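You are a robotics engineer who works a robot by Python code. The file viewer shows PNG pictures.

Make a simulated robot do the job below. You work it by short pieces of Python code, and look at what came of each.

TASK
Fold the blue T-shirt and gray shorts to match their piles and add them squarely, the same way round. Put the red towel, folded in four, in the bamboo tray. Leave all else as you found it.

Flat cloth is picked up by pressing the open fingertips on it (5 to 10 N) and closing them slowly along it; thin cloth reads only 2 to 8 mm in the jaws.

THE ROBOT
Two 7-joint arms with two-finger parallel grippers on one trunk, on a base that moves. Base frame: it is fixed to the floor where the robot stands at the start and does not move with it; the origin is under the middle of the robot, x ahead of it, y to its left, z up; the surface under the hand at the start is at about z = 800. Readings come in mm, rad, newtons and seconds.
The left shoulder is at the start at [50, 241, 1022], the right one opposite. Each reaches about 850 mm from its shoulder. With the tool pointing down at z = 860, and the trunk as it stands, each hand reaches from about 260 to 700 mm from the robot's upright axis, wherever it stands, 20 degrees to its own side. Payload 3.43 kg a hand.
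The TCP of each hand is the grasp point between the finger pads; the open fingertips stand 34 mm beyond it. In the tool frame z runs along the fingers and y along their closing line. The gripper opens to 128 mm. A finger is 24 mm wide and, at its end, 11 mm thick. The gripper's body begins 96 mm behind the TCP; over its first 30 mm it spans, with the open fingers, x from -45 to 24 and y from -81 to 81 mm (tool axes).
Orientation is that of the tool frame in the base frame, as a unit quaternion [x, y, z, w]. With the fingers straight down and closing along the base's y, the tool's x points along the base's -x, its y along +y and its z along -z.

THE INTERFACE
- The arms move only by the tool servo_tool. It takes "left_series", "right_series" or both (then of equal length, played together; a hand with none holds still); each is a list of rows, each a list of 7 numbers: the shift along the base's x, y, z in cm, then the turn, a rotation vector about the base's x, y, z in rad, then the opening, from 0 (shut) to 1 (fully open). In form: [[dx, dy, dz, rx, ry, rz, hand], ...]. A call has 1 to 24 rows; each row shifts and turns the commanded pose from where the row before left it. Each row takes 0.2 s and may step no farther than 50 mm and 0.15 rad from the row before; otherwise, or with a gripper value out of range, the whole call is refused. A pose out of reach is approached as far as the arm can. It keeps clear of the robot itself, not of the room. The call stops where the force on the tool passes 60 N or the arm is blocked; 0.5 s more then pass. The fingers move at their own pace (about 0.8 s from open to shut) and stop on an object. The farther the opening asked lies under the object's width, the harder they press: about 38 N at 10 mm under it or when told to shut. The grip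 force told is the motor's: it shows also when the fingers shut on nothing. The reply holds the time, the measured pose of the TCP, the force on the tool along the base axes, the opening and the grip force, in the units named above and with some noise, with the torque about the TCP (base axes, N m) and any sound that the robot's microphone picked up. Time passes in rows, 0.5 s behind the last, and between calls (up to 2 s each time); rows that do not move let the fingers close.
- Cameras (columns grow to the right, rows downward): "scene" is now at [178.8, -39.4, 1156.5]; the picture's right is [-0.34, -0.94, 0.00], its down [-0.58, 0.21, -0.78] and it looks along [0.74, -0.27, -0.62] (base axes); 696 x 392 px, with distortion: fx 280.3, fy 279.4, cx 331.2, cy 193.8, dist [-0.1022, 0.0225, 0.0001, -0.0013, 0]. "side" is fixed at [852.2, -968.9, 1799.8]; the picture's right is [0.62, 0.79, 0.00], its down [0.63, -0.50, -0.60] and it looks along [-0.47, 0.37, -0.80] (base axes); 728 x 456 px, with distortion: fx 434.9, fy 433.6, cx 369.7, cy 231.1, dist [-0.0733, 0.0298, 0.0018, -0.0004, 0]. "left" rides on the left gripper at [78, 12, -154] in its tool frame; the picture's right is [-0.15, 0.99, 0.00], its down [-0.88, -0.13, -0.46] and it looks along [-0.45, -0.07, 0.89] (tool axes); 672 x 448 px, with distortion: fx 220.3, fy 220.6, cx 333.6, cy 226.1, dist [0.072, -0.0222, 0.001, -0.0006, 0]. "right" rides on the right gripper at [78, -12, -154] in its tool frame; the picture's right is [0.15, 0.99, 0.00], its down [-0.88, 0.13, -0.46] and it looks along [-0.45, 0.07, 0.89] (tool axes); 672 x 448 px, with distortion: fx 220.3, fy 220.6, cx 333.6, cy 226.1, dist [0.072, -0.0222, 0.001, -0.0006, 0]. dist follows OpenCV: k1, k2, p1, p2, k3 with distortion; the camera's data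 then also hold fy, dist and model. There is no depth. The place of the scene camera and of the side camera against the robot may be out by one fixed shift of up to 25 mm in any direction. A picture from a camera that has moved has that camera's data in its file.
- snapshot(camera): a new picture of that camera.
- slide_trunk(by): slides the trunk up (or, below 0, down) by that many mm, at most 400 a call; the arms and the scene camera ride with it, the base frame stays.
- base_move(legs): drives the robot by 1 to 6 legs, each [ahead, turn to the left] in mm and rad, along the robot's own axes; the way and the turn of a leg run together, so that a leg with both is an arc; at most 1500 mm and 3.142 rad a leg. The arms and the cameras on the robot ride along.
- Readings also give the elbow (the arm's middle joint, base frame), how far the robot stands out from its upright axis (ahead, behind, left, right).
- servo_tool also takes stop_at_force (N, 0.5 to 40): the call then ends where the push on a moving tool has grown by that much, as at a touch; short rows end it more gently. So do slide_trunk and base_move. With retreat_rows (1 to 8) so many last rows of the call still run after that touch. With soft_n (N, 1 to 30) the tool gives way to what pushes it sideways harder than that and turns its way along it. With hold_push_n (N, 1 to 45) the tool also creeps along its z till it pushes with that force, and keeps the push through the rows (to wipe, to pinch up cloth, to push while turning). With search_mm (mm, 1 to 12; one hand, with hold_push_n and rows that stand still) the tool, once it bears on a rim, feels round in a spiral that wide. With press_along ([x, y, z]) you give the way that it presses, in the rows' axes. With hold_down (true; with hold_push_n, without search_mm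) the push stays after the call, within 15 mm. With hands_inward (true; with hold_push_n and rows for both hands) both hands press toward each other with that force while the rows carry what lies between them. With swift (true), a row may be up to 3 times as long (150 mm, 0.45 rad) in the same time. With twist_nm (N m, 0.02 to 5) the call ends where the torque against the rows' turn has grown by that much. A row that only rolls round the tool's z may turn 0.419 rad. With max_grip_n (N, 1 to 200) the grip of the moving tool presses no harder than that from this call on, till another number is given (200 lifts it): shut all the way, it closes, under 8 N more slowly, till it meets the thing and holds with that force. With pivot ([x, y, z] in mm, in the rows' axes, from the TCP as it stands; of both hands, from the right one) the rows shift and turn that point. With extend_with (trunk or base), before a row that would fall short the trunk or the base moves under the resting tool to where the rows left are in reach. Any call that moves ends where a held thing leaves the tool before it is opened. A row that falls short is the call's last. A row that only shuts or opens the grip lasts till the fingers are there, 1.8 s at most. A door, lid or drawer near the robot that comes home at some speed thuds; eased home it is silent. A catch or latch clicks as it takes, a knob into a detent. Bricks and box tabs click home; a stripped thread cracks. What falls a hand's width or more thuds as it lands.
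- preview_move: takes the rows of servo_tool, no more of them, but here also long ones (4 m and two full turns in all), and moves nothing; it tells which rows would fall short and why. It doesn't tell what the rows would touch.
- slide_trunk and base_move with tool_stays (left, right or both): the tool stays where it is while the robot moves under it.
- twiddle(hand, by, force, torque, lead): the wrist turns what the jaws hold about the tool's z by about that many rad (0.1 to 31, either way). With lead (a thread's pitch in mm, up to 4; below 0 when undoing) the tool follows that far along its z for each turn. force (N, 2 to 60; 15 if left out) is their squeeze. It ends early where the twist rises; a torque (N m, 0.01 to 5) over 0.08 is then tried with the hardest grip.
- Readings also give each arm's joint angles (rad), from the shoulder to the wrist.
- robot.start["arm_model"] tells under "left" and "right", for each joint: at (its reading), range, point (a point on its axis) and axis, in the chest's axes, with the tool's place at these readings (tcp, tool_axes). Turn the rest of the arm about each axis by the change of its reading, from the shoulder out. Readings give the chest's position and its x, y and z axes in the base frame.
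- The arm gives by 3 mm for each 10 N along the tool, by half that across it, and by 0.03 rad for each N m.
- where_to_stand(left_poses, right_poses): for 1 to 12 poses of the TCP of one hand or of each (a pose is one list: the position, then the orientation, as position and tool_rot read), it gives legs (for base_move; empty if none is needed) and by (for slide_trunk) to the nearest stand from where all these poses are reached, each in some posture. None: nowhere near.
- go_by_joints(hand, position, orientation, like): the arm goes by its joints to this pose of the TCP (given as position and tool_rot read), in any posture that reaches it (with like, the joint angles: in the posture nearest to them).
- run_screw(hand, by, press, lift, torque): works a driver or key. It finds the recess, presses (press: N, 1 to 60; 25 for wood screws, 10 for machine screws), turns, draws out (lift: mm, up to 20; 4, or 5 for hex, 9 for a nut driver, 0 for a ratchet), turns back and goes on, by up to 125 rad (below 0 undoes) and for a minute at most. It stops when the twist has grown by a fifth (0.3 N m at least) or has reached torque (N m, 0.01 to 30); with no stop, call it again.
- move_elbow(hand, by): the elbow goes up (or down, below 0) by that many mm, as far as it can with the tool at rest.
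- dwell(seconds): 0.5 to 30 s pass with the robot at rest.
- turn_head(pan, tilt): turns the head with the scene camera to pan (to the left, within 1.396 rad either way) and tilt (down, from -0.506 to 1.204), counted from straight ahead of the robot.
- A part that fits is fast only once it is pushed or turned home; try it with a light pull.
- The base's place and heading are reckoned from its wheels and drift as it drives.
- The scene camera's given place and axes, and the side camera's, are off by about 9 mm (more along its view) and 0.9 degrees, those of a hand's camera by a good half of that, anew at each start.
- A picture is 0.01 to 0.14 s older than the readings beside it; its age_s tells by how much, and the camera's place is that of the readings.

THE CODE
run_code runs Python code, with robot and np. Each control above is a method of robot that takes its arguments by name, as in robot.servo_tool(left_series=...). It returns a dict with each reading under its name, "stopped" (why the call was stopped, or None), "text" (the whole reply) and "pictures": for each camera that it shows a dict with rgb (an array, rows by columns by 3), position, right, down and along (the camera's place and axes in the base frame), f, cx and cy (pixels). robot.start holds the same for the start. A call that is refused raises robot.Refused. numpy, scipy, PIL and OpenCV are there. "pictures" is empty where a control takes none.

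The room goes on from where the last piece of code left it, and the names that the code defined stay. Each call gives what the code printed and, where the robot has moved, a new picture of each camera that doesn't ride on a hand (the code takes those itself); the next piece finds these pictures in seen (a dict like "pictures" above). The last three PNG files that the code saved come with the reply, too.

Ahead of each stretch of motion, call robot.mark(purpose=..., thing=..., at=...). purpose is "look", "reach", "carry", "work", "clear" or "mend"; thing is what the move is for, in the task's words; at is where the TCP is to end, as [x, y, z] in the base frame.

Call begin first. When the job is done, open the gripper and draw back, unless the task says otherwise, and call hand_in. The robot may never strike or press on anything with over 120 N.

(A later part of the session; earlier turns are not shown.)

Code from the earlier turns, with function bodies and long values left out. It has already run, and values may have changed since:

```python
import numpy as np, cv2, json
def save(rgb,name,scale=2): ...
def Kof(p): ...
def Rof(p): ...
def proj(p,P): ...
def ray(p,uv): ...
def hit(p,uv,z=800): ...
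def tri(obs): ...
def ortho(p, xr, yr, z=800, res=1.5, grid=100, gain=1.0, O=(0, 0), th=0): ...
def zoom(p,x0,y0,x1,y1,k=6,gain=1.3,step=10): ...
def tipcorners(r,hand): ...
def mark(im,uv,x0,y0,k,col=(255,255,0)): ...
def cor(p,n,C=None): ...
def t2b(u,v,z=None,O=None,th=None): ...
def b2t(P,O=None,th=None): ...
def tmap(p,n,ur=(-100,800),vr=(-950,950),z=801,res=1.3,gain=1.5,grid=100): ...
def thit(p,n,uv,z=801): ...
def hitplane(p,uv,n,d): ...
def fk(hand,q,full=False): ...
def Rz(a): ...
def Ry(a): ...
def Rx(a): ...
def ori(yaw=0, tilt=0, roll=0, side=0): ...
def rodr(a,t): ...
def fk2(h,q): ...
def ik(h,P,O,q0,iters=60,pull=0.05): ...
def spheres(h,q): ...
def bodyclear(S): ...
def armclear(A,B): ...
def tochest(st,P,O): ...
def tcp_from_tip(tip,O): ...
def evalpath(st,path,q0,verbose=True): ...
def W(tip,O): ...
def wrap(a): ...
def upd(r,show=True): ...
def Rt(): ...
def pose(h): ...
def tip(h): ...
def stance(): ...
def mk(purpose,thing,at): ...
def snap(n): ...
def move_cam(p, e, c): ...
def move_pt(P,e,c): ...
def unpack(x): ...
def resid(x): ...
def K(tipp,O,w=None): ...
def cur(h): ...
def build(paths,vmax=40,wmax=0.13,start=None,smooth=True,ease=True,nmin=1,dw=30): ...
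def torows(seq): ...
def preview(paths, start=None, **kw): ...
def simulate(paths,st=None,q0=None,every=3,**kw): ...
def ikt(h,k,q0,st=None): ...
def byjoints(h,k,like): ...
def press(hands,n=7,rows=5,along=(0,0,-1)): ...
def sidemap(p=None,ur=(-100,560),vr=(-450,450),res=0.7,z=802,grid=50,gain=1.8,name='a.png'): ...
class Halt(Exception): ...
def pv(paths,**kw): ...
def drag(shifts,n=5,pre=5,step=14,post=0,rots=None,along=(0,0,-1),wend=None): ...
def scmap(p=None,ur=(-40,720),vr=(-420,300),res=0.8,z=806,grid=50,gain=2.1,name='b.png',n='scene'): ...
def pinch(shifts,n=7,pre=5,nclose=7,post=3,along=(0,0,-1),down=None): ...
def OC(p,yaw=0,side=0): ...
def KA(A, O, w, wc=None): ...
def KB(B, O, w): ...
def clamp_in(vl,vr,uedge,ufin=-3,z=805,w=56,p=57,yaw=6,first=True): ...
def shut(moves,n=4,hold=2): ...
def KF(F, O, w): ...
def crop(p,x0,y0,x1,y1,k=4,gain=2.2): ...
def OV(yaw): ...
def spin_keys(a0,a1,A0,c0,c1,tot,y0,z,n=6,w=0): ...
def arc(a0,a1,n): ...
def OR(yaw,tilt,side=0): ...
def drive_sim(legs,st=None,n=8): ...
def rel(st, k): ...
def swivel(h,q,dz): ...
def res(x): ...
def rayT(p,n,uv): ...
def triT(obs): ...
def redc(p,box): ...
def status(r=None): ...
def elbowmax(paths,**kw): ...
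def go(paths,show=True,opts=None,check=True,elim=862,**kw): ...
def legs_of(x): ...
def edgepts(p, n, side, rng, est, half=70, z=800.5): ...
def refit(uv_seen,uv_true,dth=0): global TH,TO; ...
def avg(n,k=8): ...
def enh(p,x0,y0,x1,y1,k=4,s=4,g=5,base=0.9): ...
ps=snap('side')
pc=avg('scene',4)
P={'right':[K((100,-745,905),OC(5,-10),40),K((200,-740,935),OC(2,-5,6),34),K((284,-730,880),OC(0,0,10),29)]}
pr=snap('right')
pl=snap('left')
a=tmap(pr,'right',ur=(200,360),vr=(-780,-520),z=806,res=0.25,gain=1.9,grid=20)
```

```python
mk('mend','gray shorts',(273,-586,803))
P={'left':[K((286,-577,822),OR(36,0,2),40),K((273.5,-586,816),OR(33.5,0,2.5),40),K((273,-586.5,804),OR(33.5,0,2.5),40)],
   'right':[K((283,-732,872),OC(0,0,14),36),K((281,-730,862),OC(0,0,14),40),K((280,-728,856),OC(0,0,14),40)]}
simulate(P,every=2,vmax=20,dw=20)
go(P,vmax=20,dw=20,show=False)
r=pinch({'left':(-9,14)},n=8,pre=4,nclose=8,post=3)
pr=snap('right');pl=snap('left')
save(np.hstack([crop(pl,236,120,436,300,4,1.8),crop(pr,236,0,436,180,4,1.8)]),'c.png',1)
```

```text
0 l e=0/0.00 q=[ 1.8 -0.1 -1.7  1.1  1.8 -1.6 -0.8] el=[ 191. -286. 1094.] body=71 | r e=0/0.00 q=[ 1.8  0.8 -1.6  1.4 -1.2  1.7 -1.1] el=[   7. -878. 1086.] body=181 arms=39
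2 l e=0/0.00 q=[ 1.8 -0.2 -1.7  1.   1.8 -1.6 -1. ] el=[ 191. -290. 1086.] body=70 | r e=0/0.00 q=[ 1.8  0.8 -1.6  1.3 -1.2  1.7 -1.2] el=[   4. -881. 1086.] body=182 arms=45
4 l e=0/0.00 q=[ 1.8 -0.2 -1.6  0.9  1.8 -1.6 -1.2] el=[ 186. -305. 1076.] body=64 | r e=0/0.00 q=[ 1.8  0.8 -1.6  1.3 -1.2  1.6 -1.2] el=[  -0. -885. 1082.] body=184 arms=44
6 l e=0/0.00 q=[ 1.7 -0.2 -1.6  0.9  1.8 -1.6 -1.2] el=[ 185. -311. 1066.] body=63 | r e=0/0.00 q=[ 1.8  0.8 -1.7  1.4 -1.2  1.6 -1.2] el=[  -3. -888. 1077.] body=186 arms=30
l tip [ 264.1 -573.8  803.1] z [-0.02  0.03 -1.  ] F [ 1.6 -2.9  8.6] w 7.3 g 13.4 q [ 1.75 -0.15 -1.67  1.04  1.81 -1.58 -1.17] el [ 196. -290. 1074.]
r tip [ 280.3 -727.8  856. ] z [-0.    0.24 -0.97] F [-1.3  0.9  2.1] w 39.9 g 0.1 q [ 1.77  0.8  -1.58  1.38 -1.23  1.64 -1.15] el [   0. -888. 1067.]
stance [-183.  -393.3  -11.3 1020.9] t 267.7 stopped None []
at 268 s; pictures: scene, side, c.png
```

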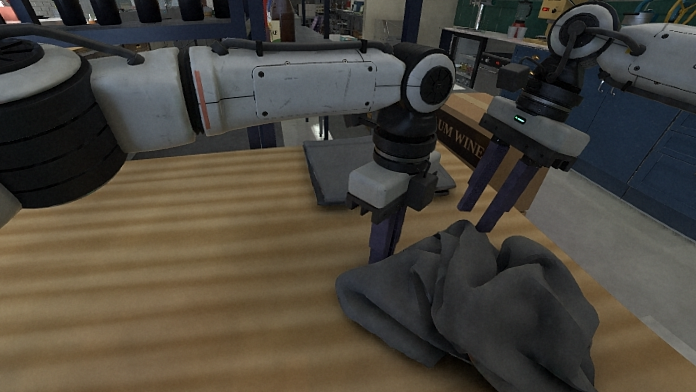

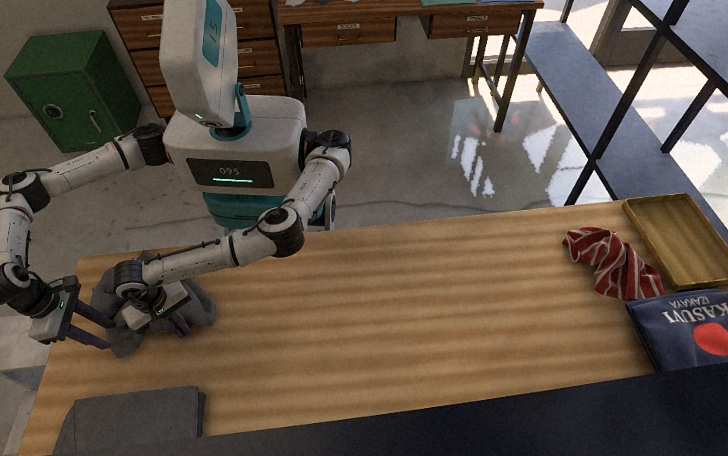

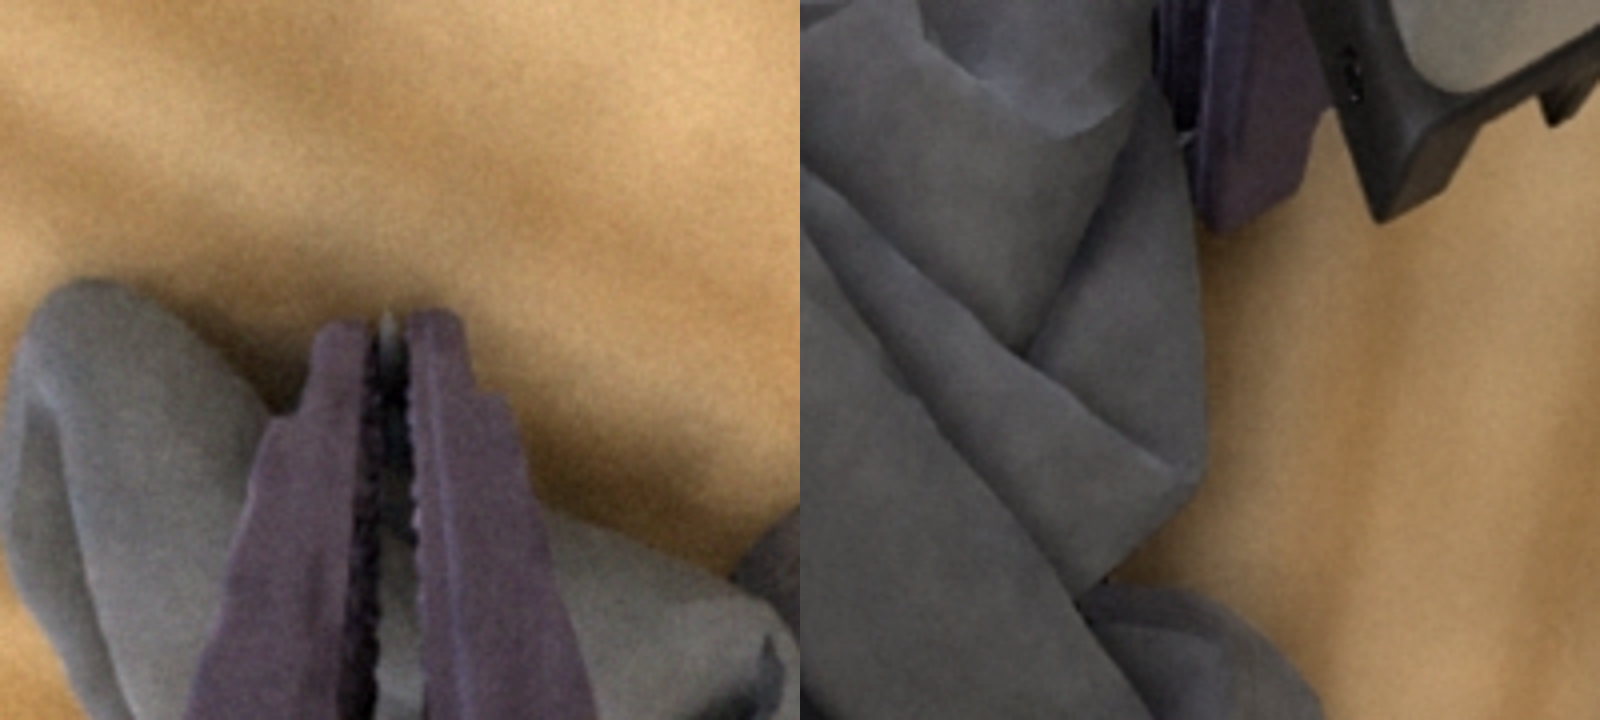

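```python
mk('reach','gray shorts',(279,-716,803))
P={'left':[K((268,-566,812),OR(48,-8),0),K((272,-560,816),OR(60,-14),0)],
   'right':[K((280,-720,835),OC(0,0,6),40),K((279,-717,806),OC(0,0,2),40)]}
simulate(P,every=2,vmax=20)
go(P,vmax=20)
r=pinch({'right':(-5,0)},n=8,pre=4,nclose=8,post=3)
pr=snap('right');pl=snap('left')
save(np.hstack([crop(pl,236,120,436,300,4,1.8),crop(pr,236,120,436,300,4,1.8)]),'c.png',1)
```

```text
0 l e=0/0.00 q=[ 1.7 -0.1 -1.7  1.   1.8 -1.6 -1.2] el=[ 194. -290. 1073.] body=72 | r e=0/0.00 q=[ 1.8  0.8 -1.6  1.4 -1.2  1.6 -1.2] el=[  -0. -887. 1069.] body=186 arms=45
2 l e=0/0.00 q=[ 1.7 -0.1 -1.6  1.1  1.8 -1.6 -1.1] el=[ 203. -269. 1070.] body=82 | r e=0/0.00 q=[ 1.8  0.8 -1.6  1.4 -1.3  1.6 -1.1] el=[   5. -882. 1074.] body=183 arms=44
4 l e=0/0.00 q=[ 1.7  0.  -1.6  1.2  1.8 -1.5 -0.9] el=[ 213. -239. 1063.] body=96 | r e=0/0.00 q=[ 1.8  0.7 -1.7  1.5 -1.3  1.6 -1. ] el=[  12. -876. 1075.] body=180 arms=33
6 l e=0/0.00 q=[ 1.7  0.1 -1.6  1.2  1.8 -1.5 -0.8] el=[ 218. -216. 1056.] body=106 | r e=0/0.00 q=[ 1.8  0.7 -1.7  1.5 -1.4  1.6 -1. ] el=[  17. -873. 1071.] body=179 arms=34
rows 6
l tip [ 271.3 -558.6  812.6] z [-0.13 -0.2  -0.97] F [-0.9 -0.3 -1.8] w 5.9 g 6.8 q [ 1.7   0.1  -1.59  1.25  1.86 -1.44 -0.76] el [ 220. -216. 1061.]
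r tip [ 279.3 -717.   807.6] z [ 0.    0.03 -1.  ] F [ 0.2 -1.   3.8] w 39.9 g 0.1 q [ 1.78  0.73 -1.7   1.52 -1.39  1.57 -0.99] el [  17. -875. 1069.]
stance [-183.  -393.3  -11.3 1021.5] t 269.4 stopped None []
l tip [ 271.2 -558.2  812.8] z [-0.12 -0.2  -0.97] F [-0.7 -0.3 -1.7] w 5.9 g 6.8 q [ 1.7   0.1  -1.59  1.25  1.86 -1.44 -0.76] el [ 219. -215. 1061.]
r tip [ 276.2 -716.   808.8] z [ 0.01  0.04 -1.  ] F [2.1 2.2 8.5] w 7.0 g 33.8 q [ 1.78  0.74 -1.69  1.54 -1.39  1.57 -0.99] el [  14. -877. 1068.]
stance [-183.  -393.3  -11.3 1021.4] t 273.1 stopped None []
at 273 s; pictures: scene, side, c.png
```

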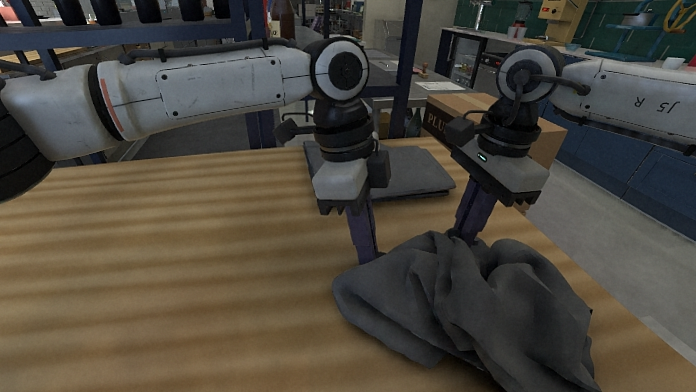

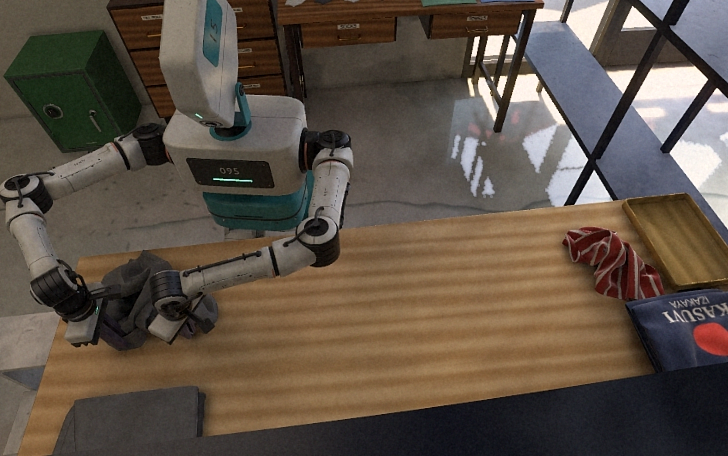

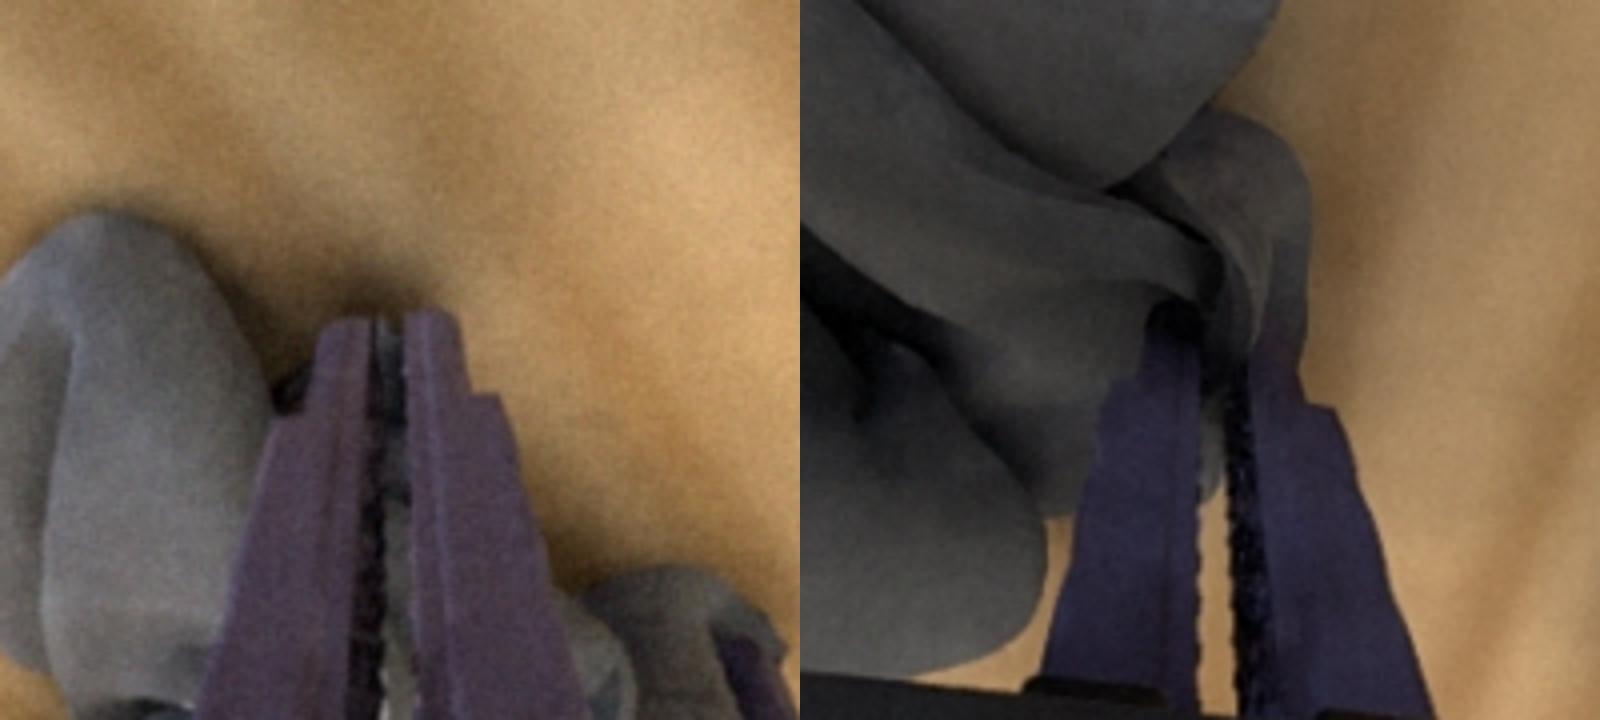

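```python
mk('work','gray shorts',(285,-460,1050))
P={'left':[K((276,-545,880),OC(5,-20,-8),0),K((290,-460,1050),OC(40,-14,0),0)],
   'right':[K((274,-725,880),OC(6,-3,4),0),K((250,-735,1050),OC(40,-10,0),0)]}
simulate(P,every=3,vmax=32)
go(P,vmax=32)
pr=snap('right');pl=snap('left')
save(np.hstack([crop(pl,136,40,536,330,2,1.8),crop(pr,136,40,536,330,2,1.8)]),'c.png',1)
```

```text
0 l e=0/0.00 q=[ 1.7  0.1 -1.6  1.2  1.9 -1.4 -0.8] el=[ 218. -216. 1059.] body=107 | r e=0/0.00 q=[ 1.8  0.7 -1.7  1.5 -1.4  1.6 -1. ] el=[  13. -877. 1069.] body=180 arms=39
3 l e=0/0.00 q=[ 1.9  0.1 -1.6  1.3  1.8 -1.5 -0.5] el=[ 209. -209. 1108.] body=104 | r e=0/0.00 q=[ 1.9  0.8 -1.7  1.6 -1.3  1.6 -0.9] el=[ -12. -889. 1095.] body=186 arms=62
6 l e=0/0.00 q=[ 2.1  0.2 -1.5  1.6  1.7 -1.5 -0.3] el=[ 188. -171. 1167.] body=110 | r e=0/0.00 q=[ 2.1  0.9 -1.6  1.8 -1.4  1.6 -0.8] el=[ -57. -907. 1119.] body=196 arms=89
9 l e=0/0.00 q=[ 2.3  0.3 -1.5  1.8  1.6 -1.6 -0.1] el=[ 156. -129. 1211.] body=68 | r e=0/0.00 q=[ 2.2  1.  -1.5  2.  -1.5  1.6 -0.6] el=[ -91. -916. 1132.] body=192 arms=125
10 l e=0/0.00 q=[ 2.3  0.4 -1.5  1.8  1.6 -1.6 -0.1] el=[ 150. -121. 1217.] body=59 | r e=0/0.00 q=[ 2.2  1.  -1.5  2.  -1.6  1.6 -0.6] el=[ -95. -916. 1133.] body=183 arms=132
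rows 10
l tip [ 289.7 -462.6 1050. ] z [ 0.62 -0.16 -0.77] F [-2.3 -7.4 -3.3] w 5.6 g 6.7 q [ 2.32  0.36 -1.56  1.83  1.62 -1.55 -0.13] el [ 148. -122. 1222.]
r tip [ 248.3 -733.8 1046.3] z [ 0.63 -0.11 -0.77] F [ 0.2  4.5 -2.6] w 6.6 g 31.8 q [ 2.2   1.03 -1.47  2.04 -1.57  1.61 -0.58] el [ -93. -917. 1126.]
stance [-183.  -393.3  -11.3 1020.7] t 275.6 stopped None []
at 276 s; pictures: scene, side, c.png
```

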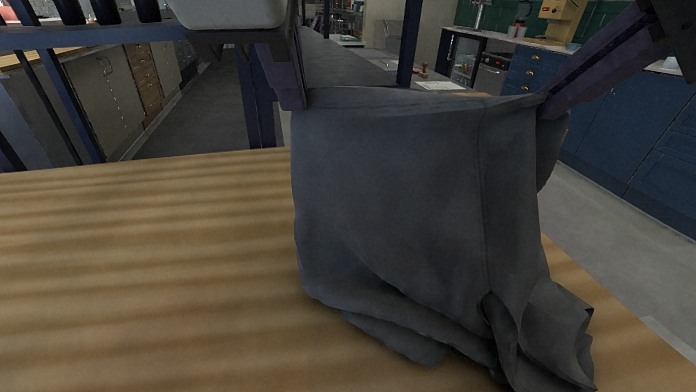

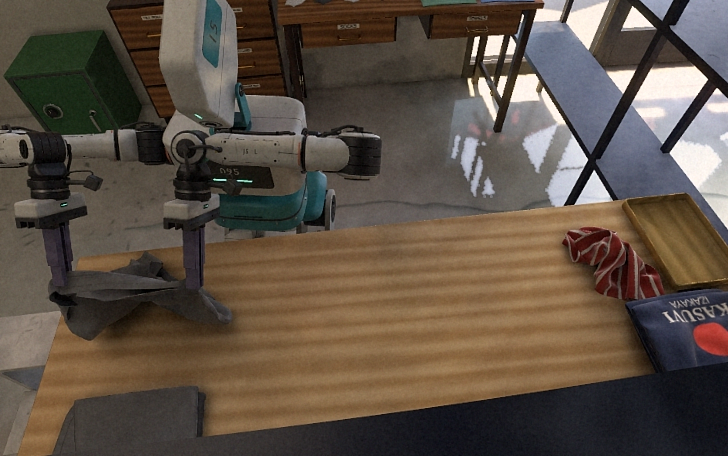

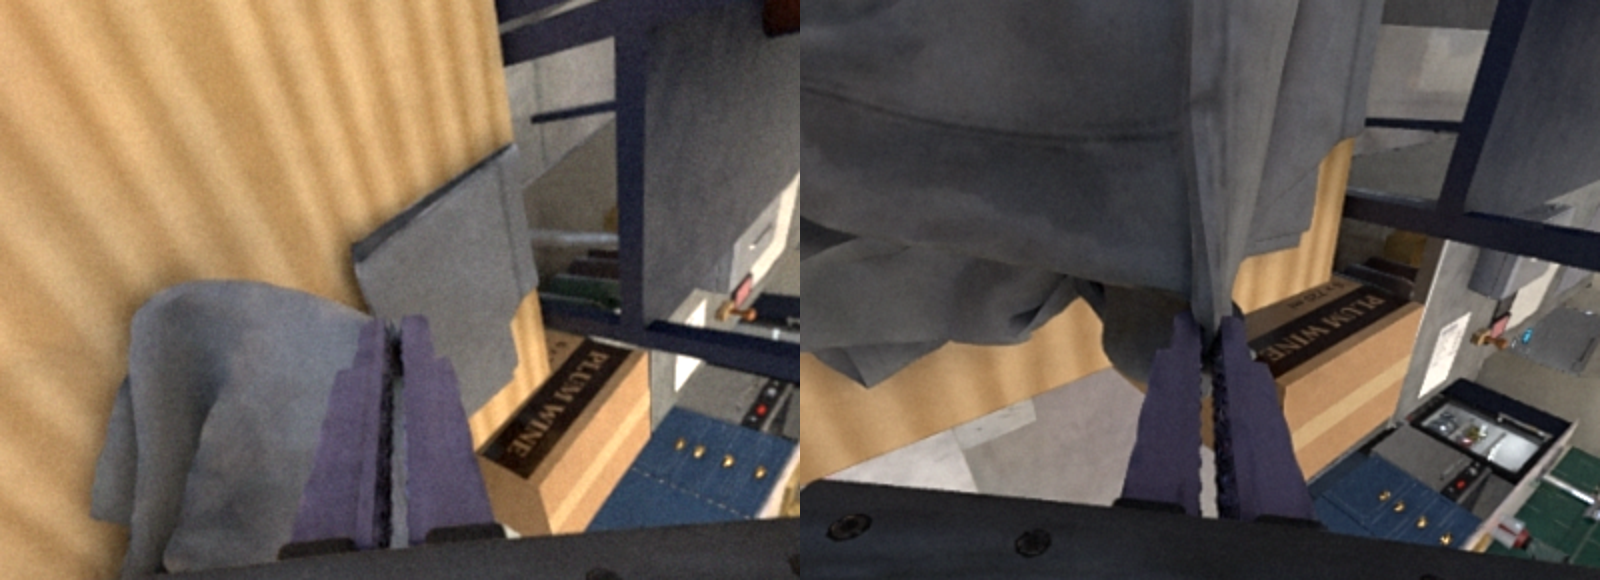

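```python
ps=avg('side',3);pc=snap('scene')
save(crop(ps,30,235,250,355,6,2.0),'a.png',1)
save(crop(pc,270,50,620,392,3,2.4),'b.png',1)
save(crop(pr,150,0,520,260,3,2.2),'c.png',1)
```

```text
at 277 s; pictures: a.png, b.png, c.png
```

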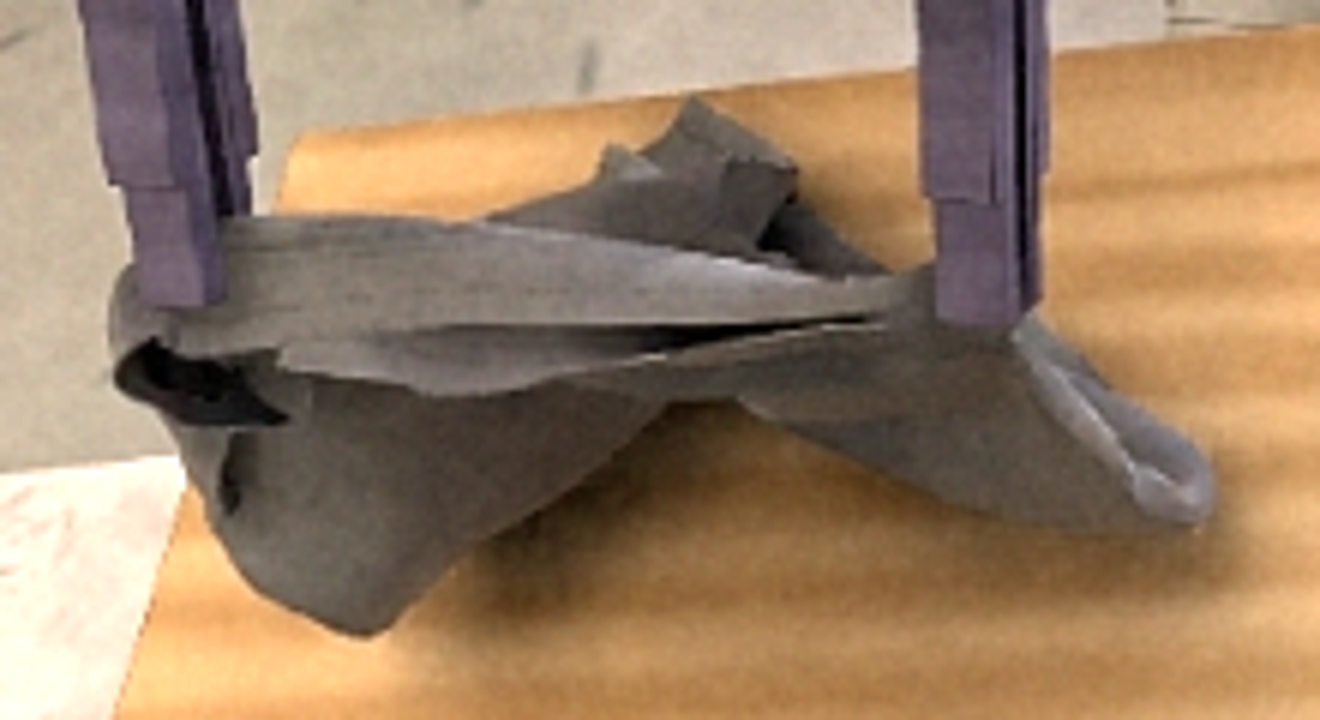

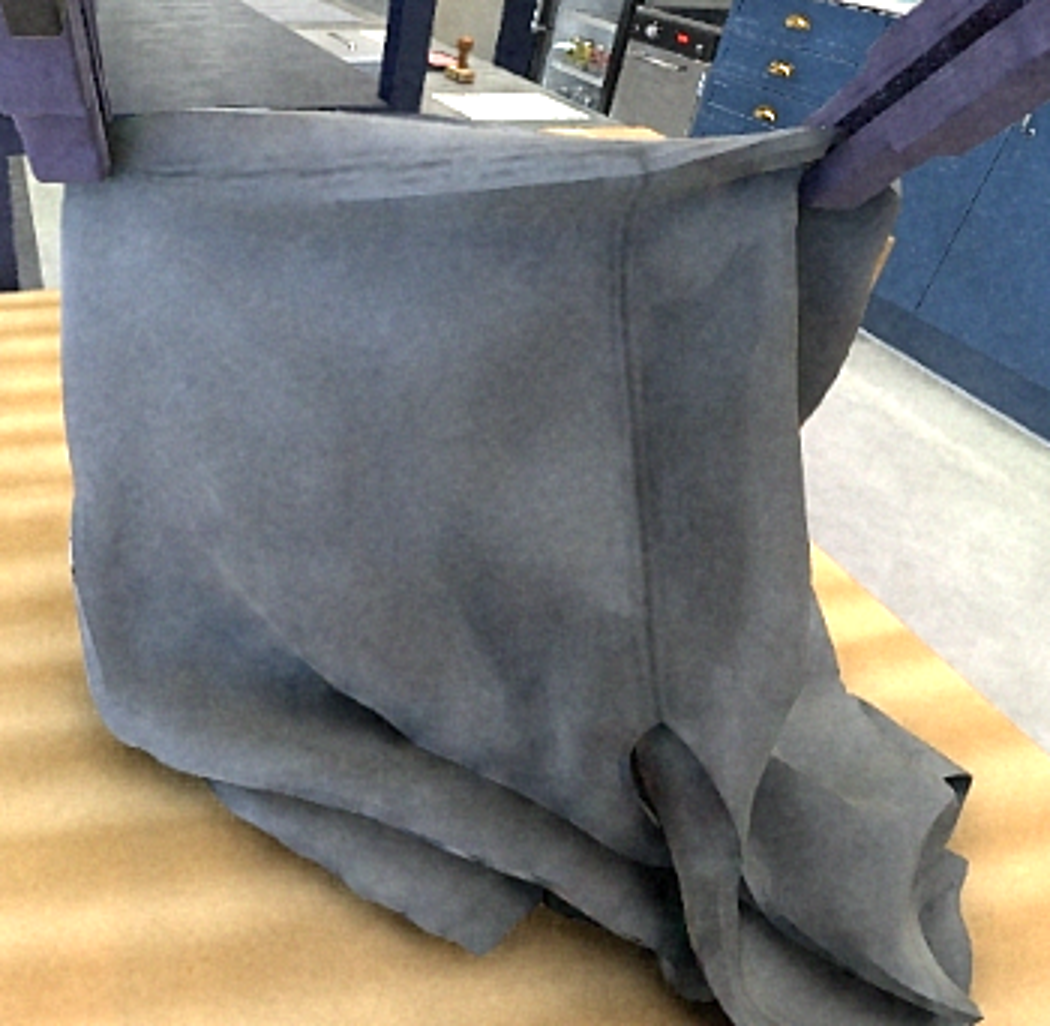

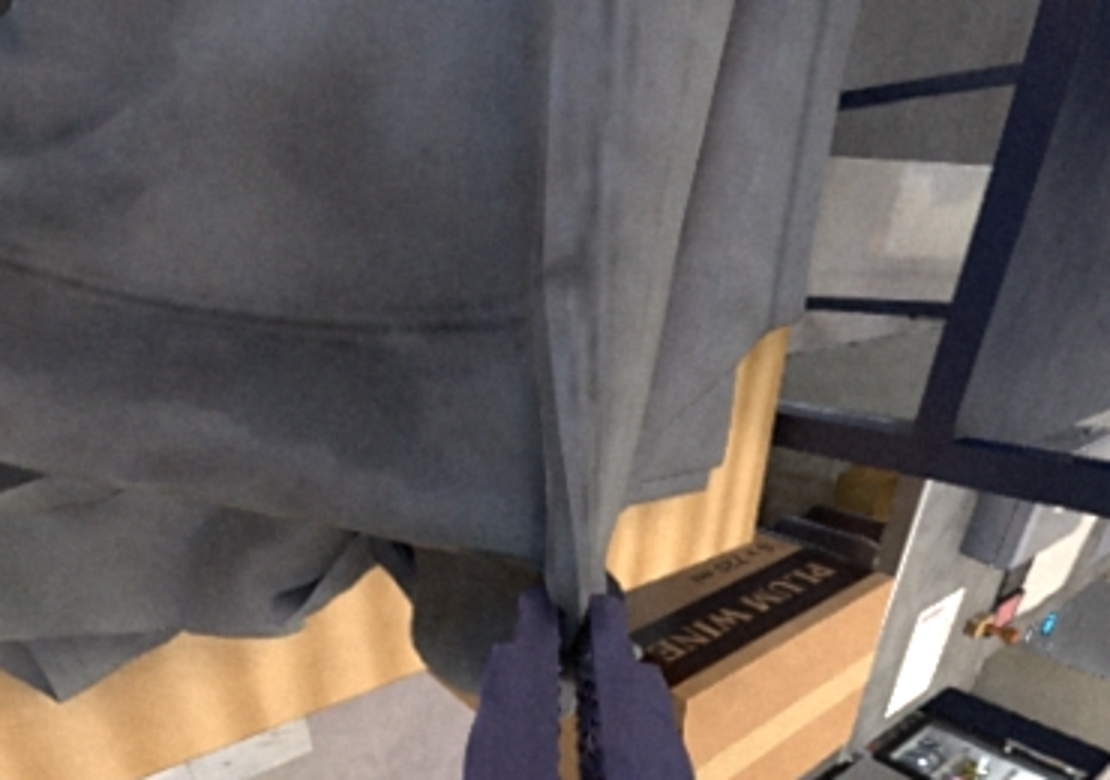

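```python
for z in(860,900,940,980): print(z,thit(ps,'side',[(91.7,340.8),(78.3,305),(69,320)],z=z).round()[:,:2].tolist())
mk('work','gray shorts',(295,-705,905))
P={'left':[K((300,-470,1010),OC(30,-8,-8),0)],'right':[K((290,-712,905),OC(12,0,4),0)]}
go(P,vmax=25)
ps=avg('side',2);pr=snap('right');pl=snap('left')
save(crop(ps,30,255,250,395,6,2.0),'a.png',1)
save(crop(pr,150,0,520,300,3,2.0),'c.png',1)
```

```text
860 [[291.0, -763.0], [192.0, -820.0], [230.0, -832.0]]
900 [[310.0, -738.0], [216.0, -792.0], [253.0, -803.0]]
940 [[330.0, -713.0], [240.0, -764.0], [275.0, -775.0]]
980 [[350.0, -687.0], [264.0, -736.0], [297.0, -747.0]]
rows 7
l tip [ 300.9 -468.4 1008.9] z [ 0.47 -0.2  -0.86] F [-1.5 -3.4  0. ] w 5.6 g 5.6 q [ 2.19  0.38 -1.56  1.76  1.68 -1.5  -0.15] el [ 170. -118. 1193.]
r tip [ 290.2 -713.3  904.4] z [ 0.21  0.07 -0.98] F [-1.   2.2  1.9] w 6.3 g 31.2 q [ 1.92  0.82 -1.59  1.62 -1.39  1.58 -0.95] el [ -12. -888. 1098.]
stance [-183.  -393.3  -11.3 1021.1] t 278.6 stopped None []
at 279 s; pictures: scene, side, a.png, c.png
```

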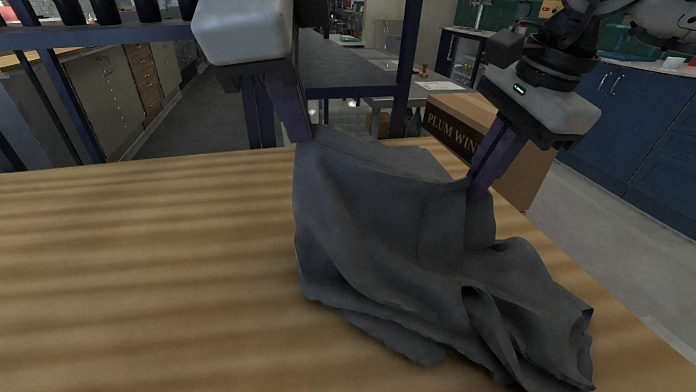

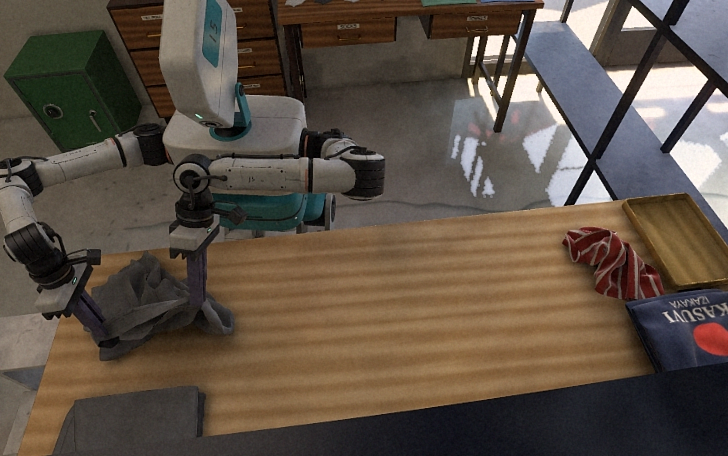

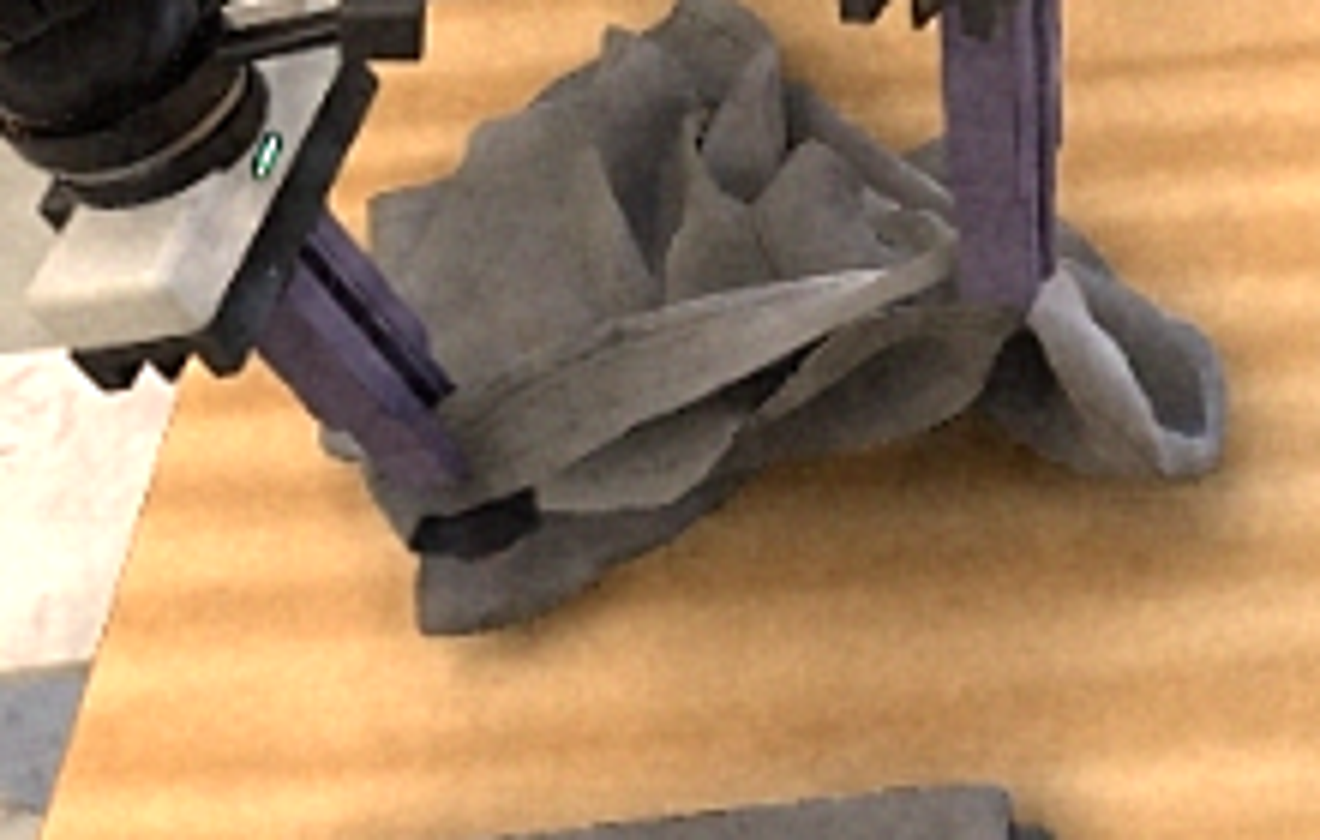

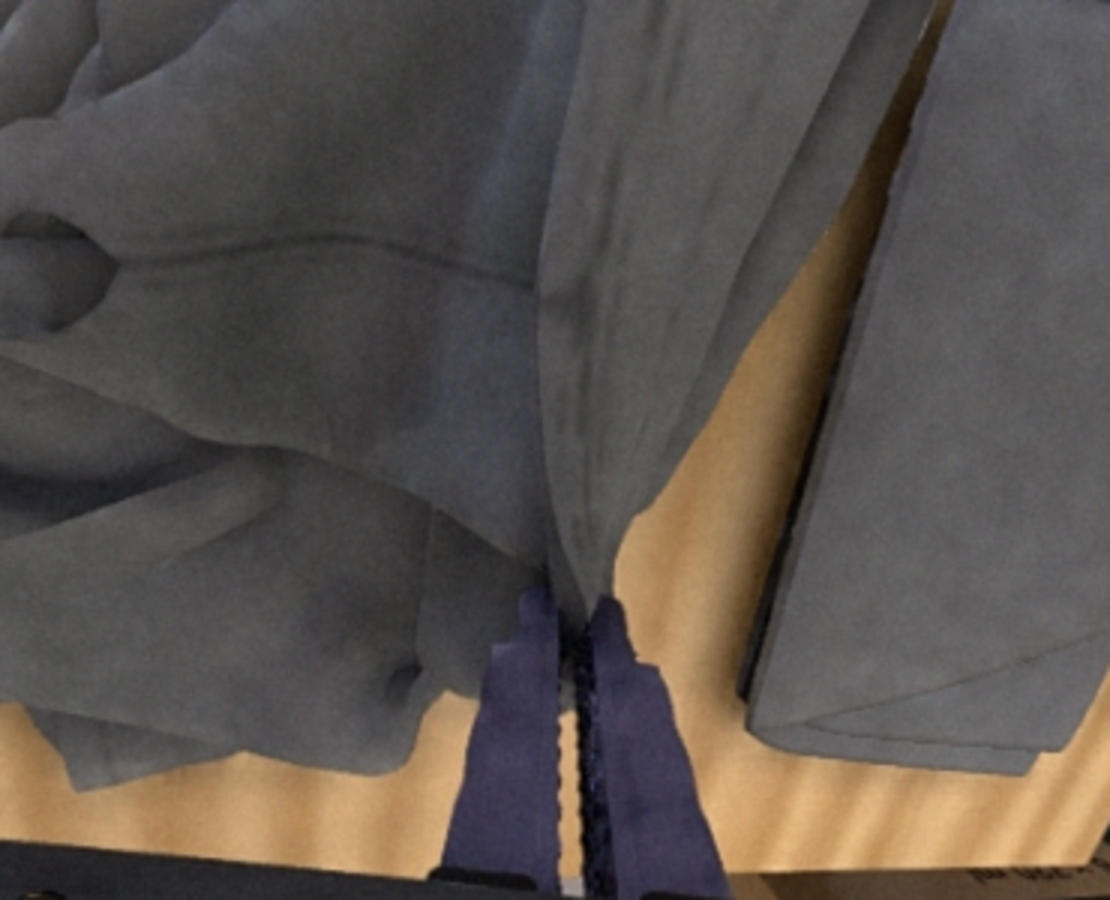

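```python
mk('work','gray shorts',(300,-520,1340))
P={'left':[K((300,-470,1015),OC(32,-8,-8),0),K((298,-490,1150),OC(55,-12,-4),0),K((300,-520,1340),OC(80,-14,0),0)],
   'right':[K((288,-722,915),OC(14,0,6),50),K((260,-775,960),OC(25,10,14),60),K((230,-790,990),OC(35,20,18),60)]}
simulate(P,every=3,vmax=38,dw=25)
go(P,vmax=38,dw=25)
robot.dwell(seconds=0.5)
ps=avg('side',2);pr=snap('right');pc=snap('scene')
save(crop(ps,20,150,270,390,5,2.0),'a.png',1)
save(crop(pr,100,0,600,320,2,2.0),'c.png',1)
save(crop(pc,200,0,620,392,3,2.4),'b.png',1)
```

```text
0 l e=0/0.00 q=[ 2.2  0.4 -1.6  1.8  1.7 -1.5 -0.2] el=[ 168. -118. 1192.] body=109 | r e=0/0.00 q=[ 1.9  0.8 -1.6  1.6 -1.4  1.6 -0.9] el=[ -12. -888. 1099.] body=185 arms=140
3 l e=0/0.00 q=[ 2.2  0.4 -1.5  1.8  1.6 -1.5 -0.1] el=[ 163. -117. 1199.] body=91 | r e=0/0.00 q=[ 1.9  0.9 -1.6  1.6 -1.3  1.5 -1. ] el=[ -36. -903. 1097.] body=194 arms=164
6 l e=0/0.00 q=[ 2.4  0.3 -1.5  1.8  1.5 -1.5 -0.1] el=[ 129. -131. 1242.] body=44 | r e=0/0.00 q=[ 1.9  1.1 -1.5  1.6 -1.2  1.5 -1.4] el=[ -95. -932. 1078.] body=213 arms=234
9 l e=0/0.00 q=[ 2.5  0.2 -1.5  1.6  1.4 -1.6 -0.2] el=[  97. -152. 1271.] body=37 | r e=0/0.00 q=[ 1.9  1.2 -1.4  1.6 -1.1  1.5 -1.6] el=[-125. -942. 1066.] body=222 arms=267
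12 l e=0/0.00 q=[ 2.6  0.1 -1.4  1.4  1.2 -1.5 -0.3] el=[  79. -175. 1284.] body=45 | r e=0/0.00 q=[ 1.9  1.3 -1.4  1.6 -1.   1.5 -1.8] el=[-143. -946. 1057.] body=226 arms=297
rows 12
l tip [ 299.5 -520.1 1340.5] z [ 0.95 -0.24 -0.17] F [ 0.6 -4.8 -6.1] w 5.6 g 5.7 q [ 2.65  0.15 -1.52  1.45  1.27 -1.49 -0.27] el [  64. -170. 1294.]
r tip [ 229.6 -791.   989.6] z [ 0.4   0.47 -0.78] F [ 0.1  0.1 -1. ] w 59.8 g 0.1 q [ 1.87  1.29 -1.36  1.63 -1.04  1.52 -1.75] el [-142. -945. 1056.]
stance [-183.  -393.3  -11.3 1021.2] t 281.6 stopped None []
at 282 s; pictures: scene, side, a.png, c.png, b.png
```

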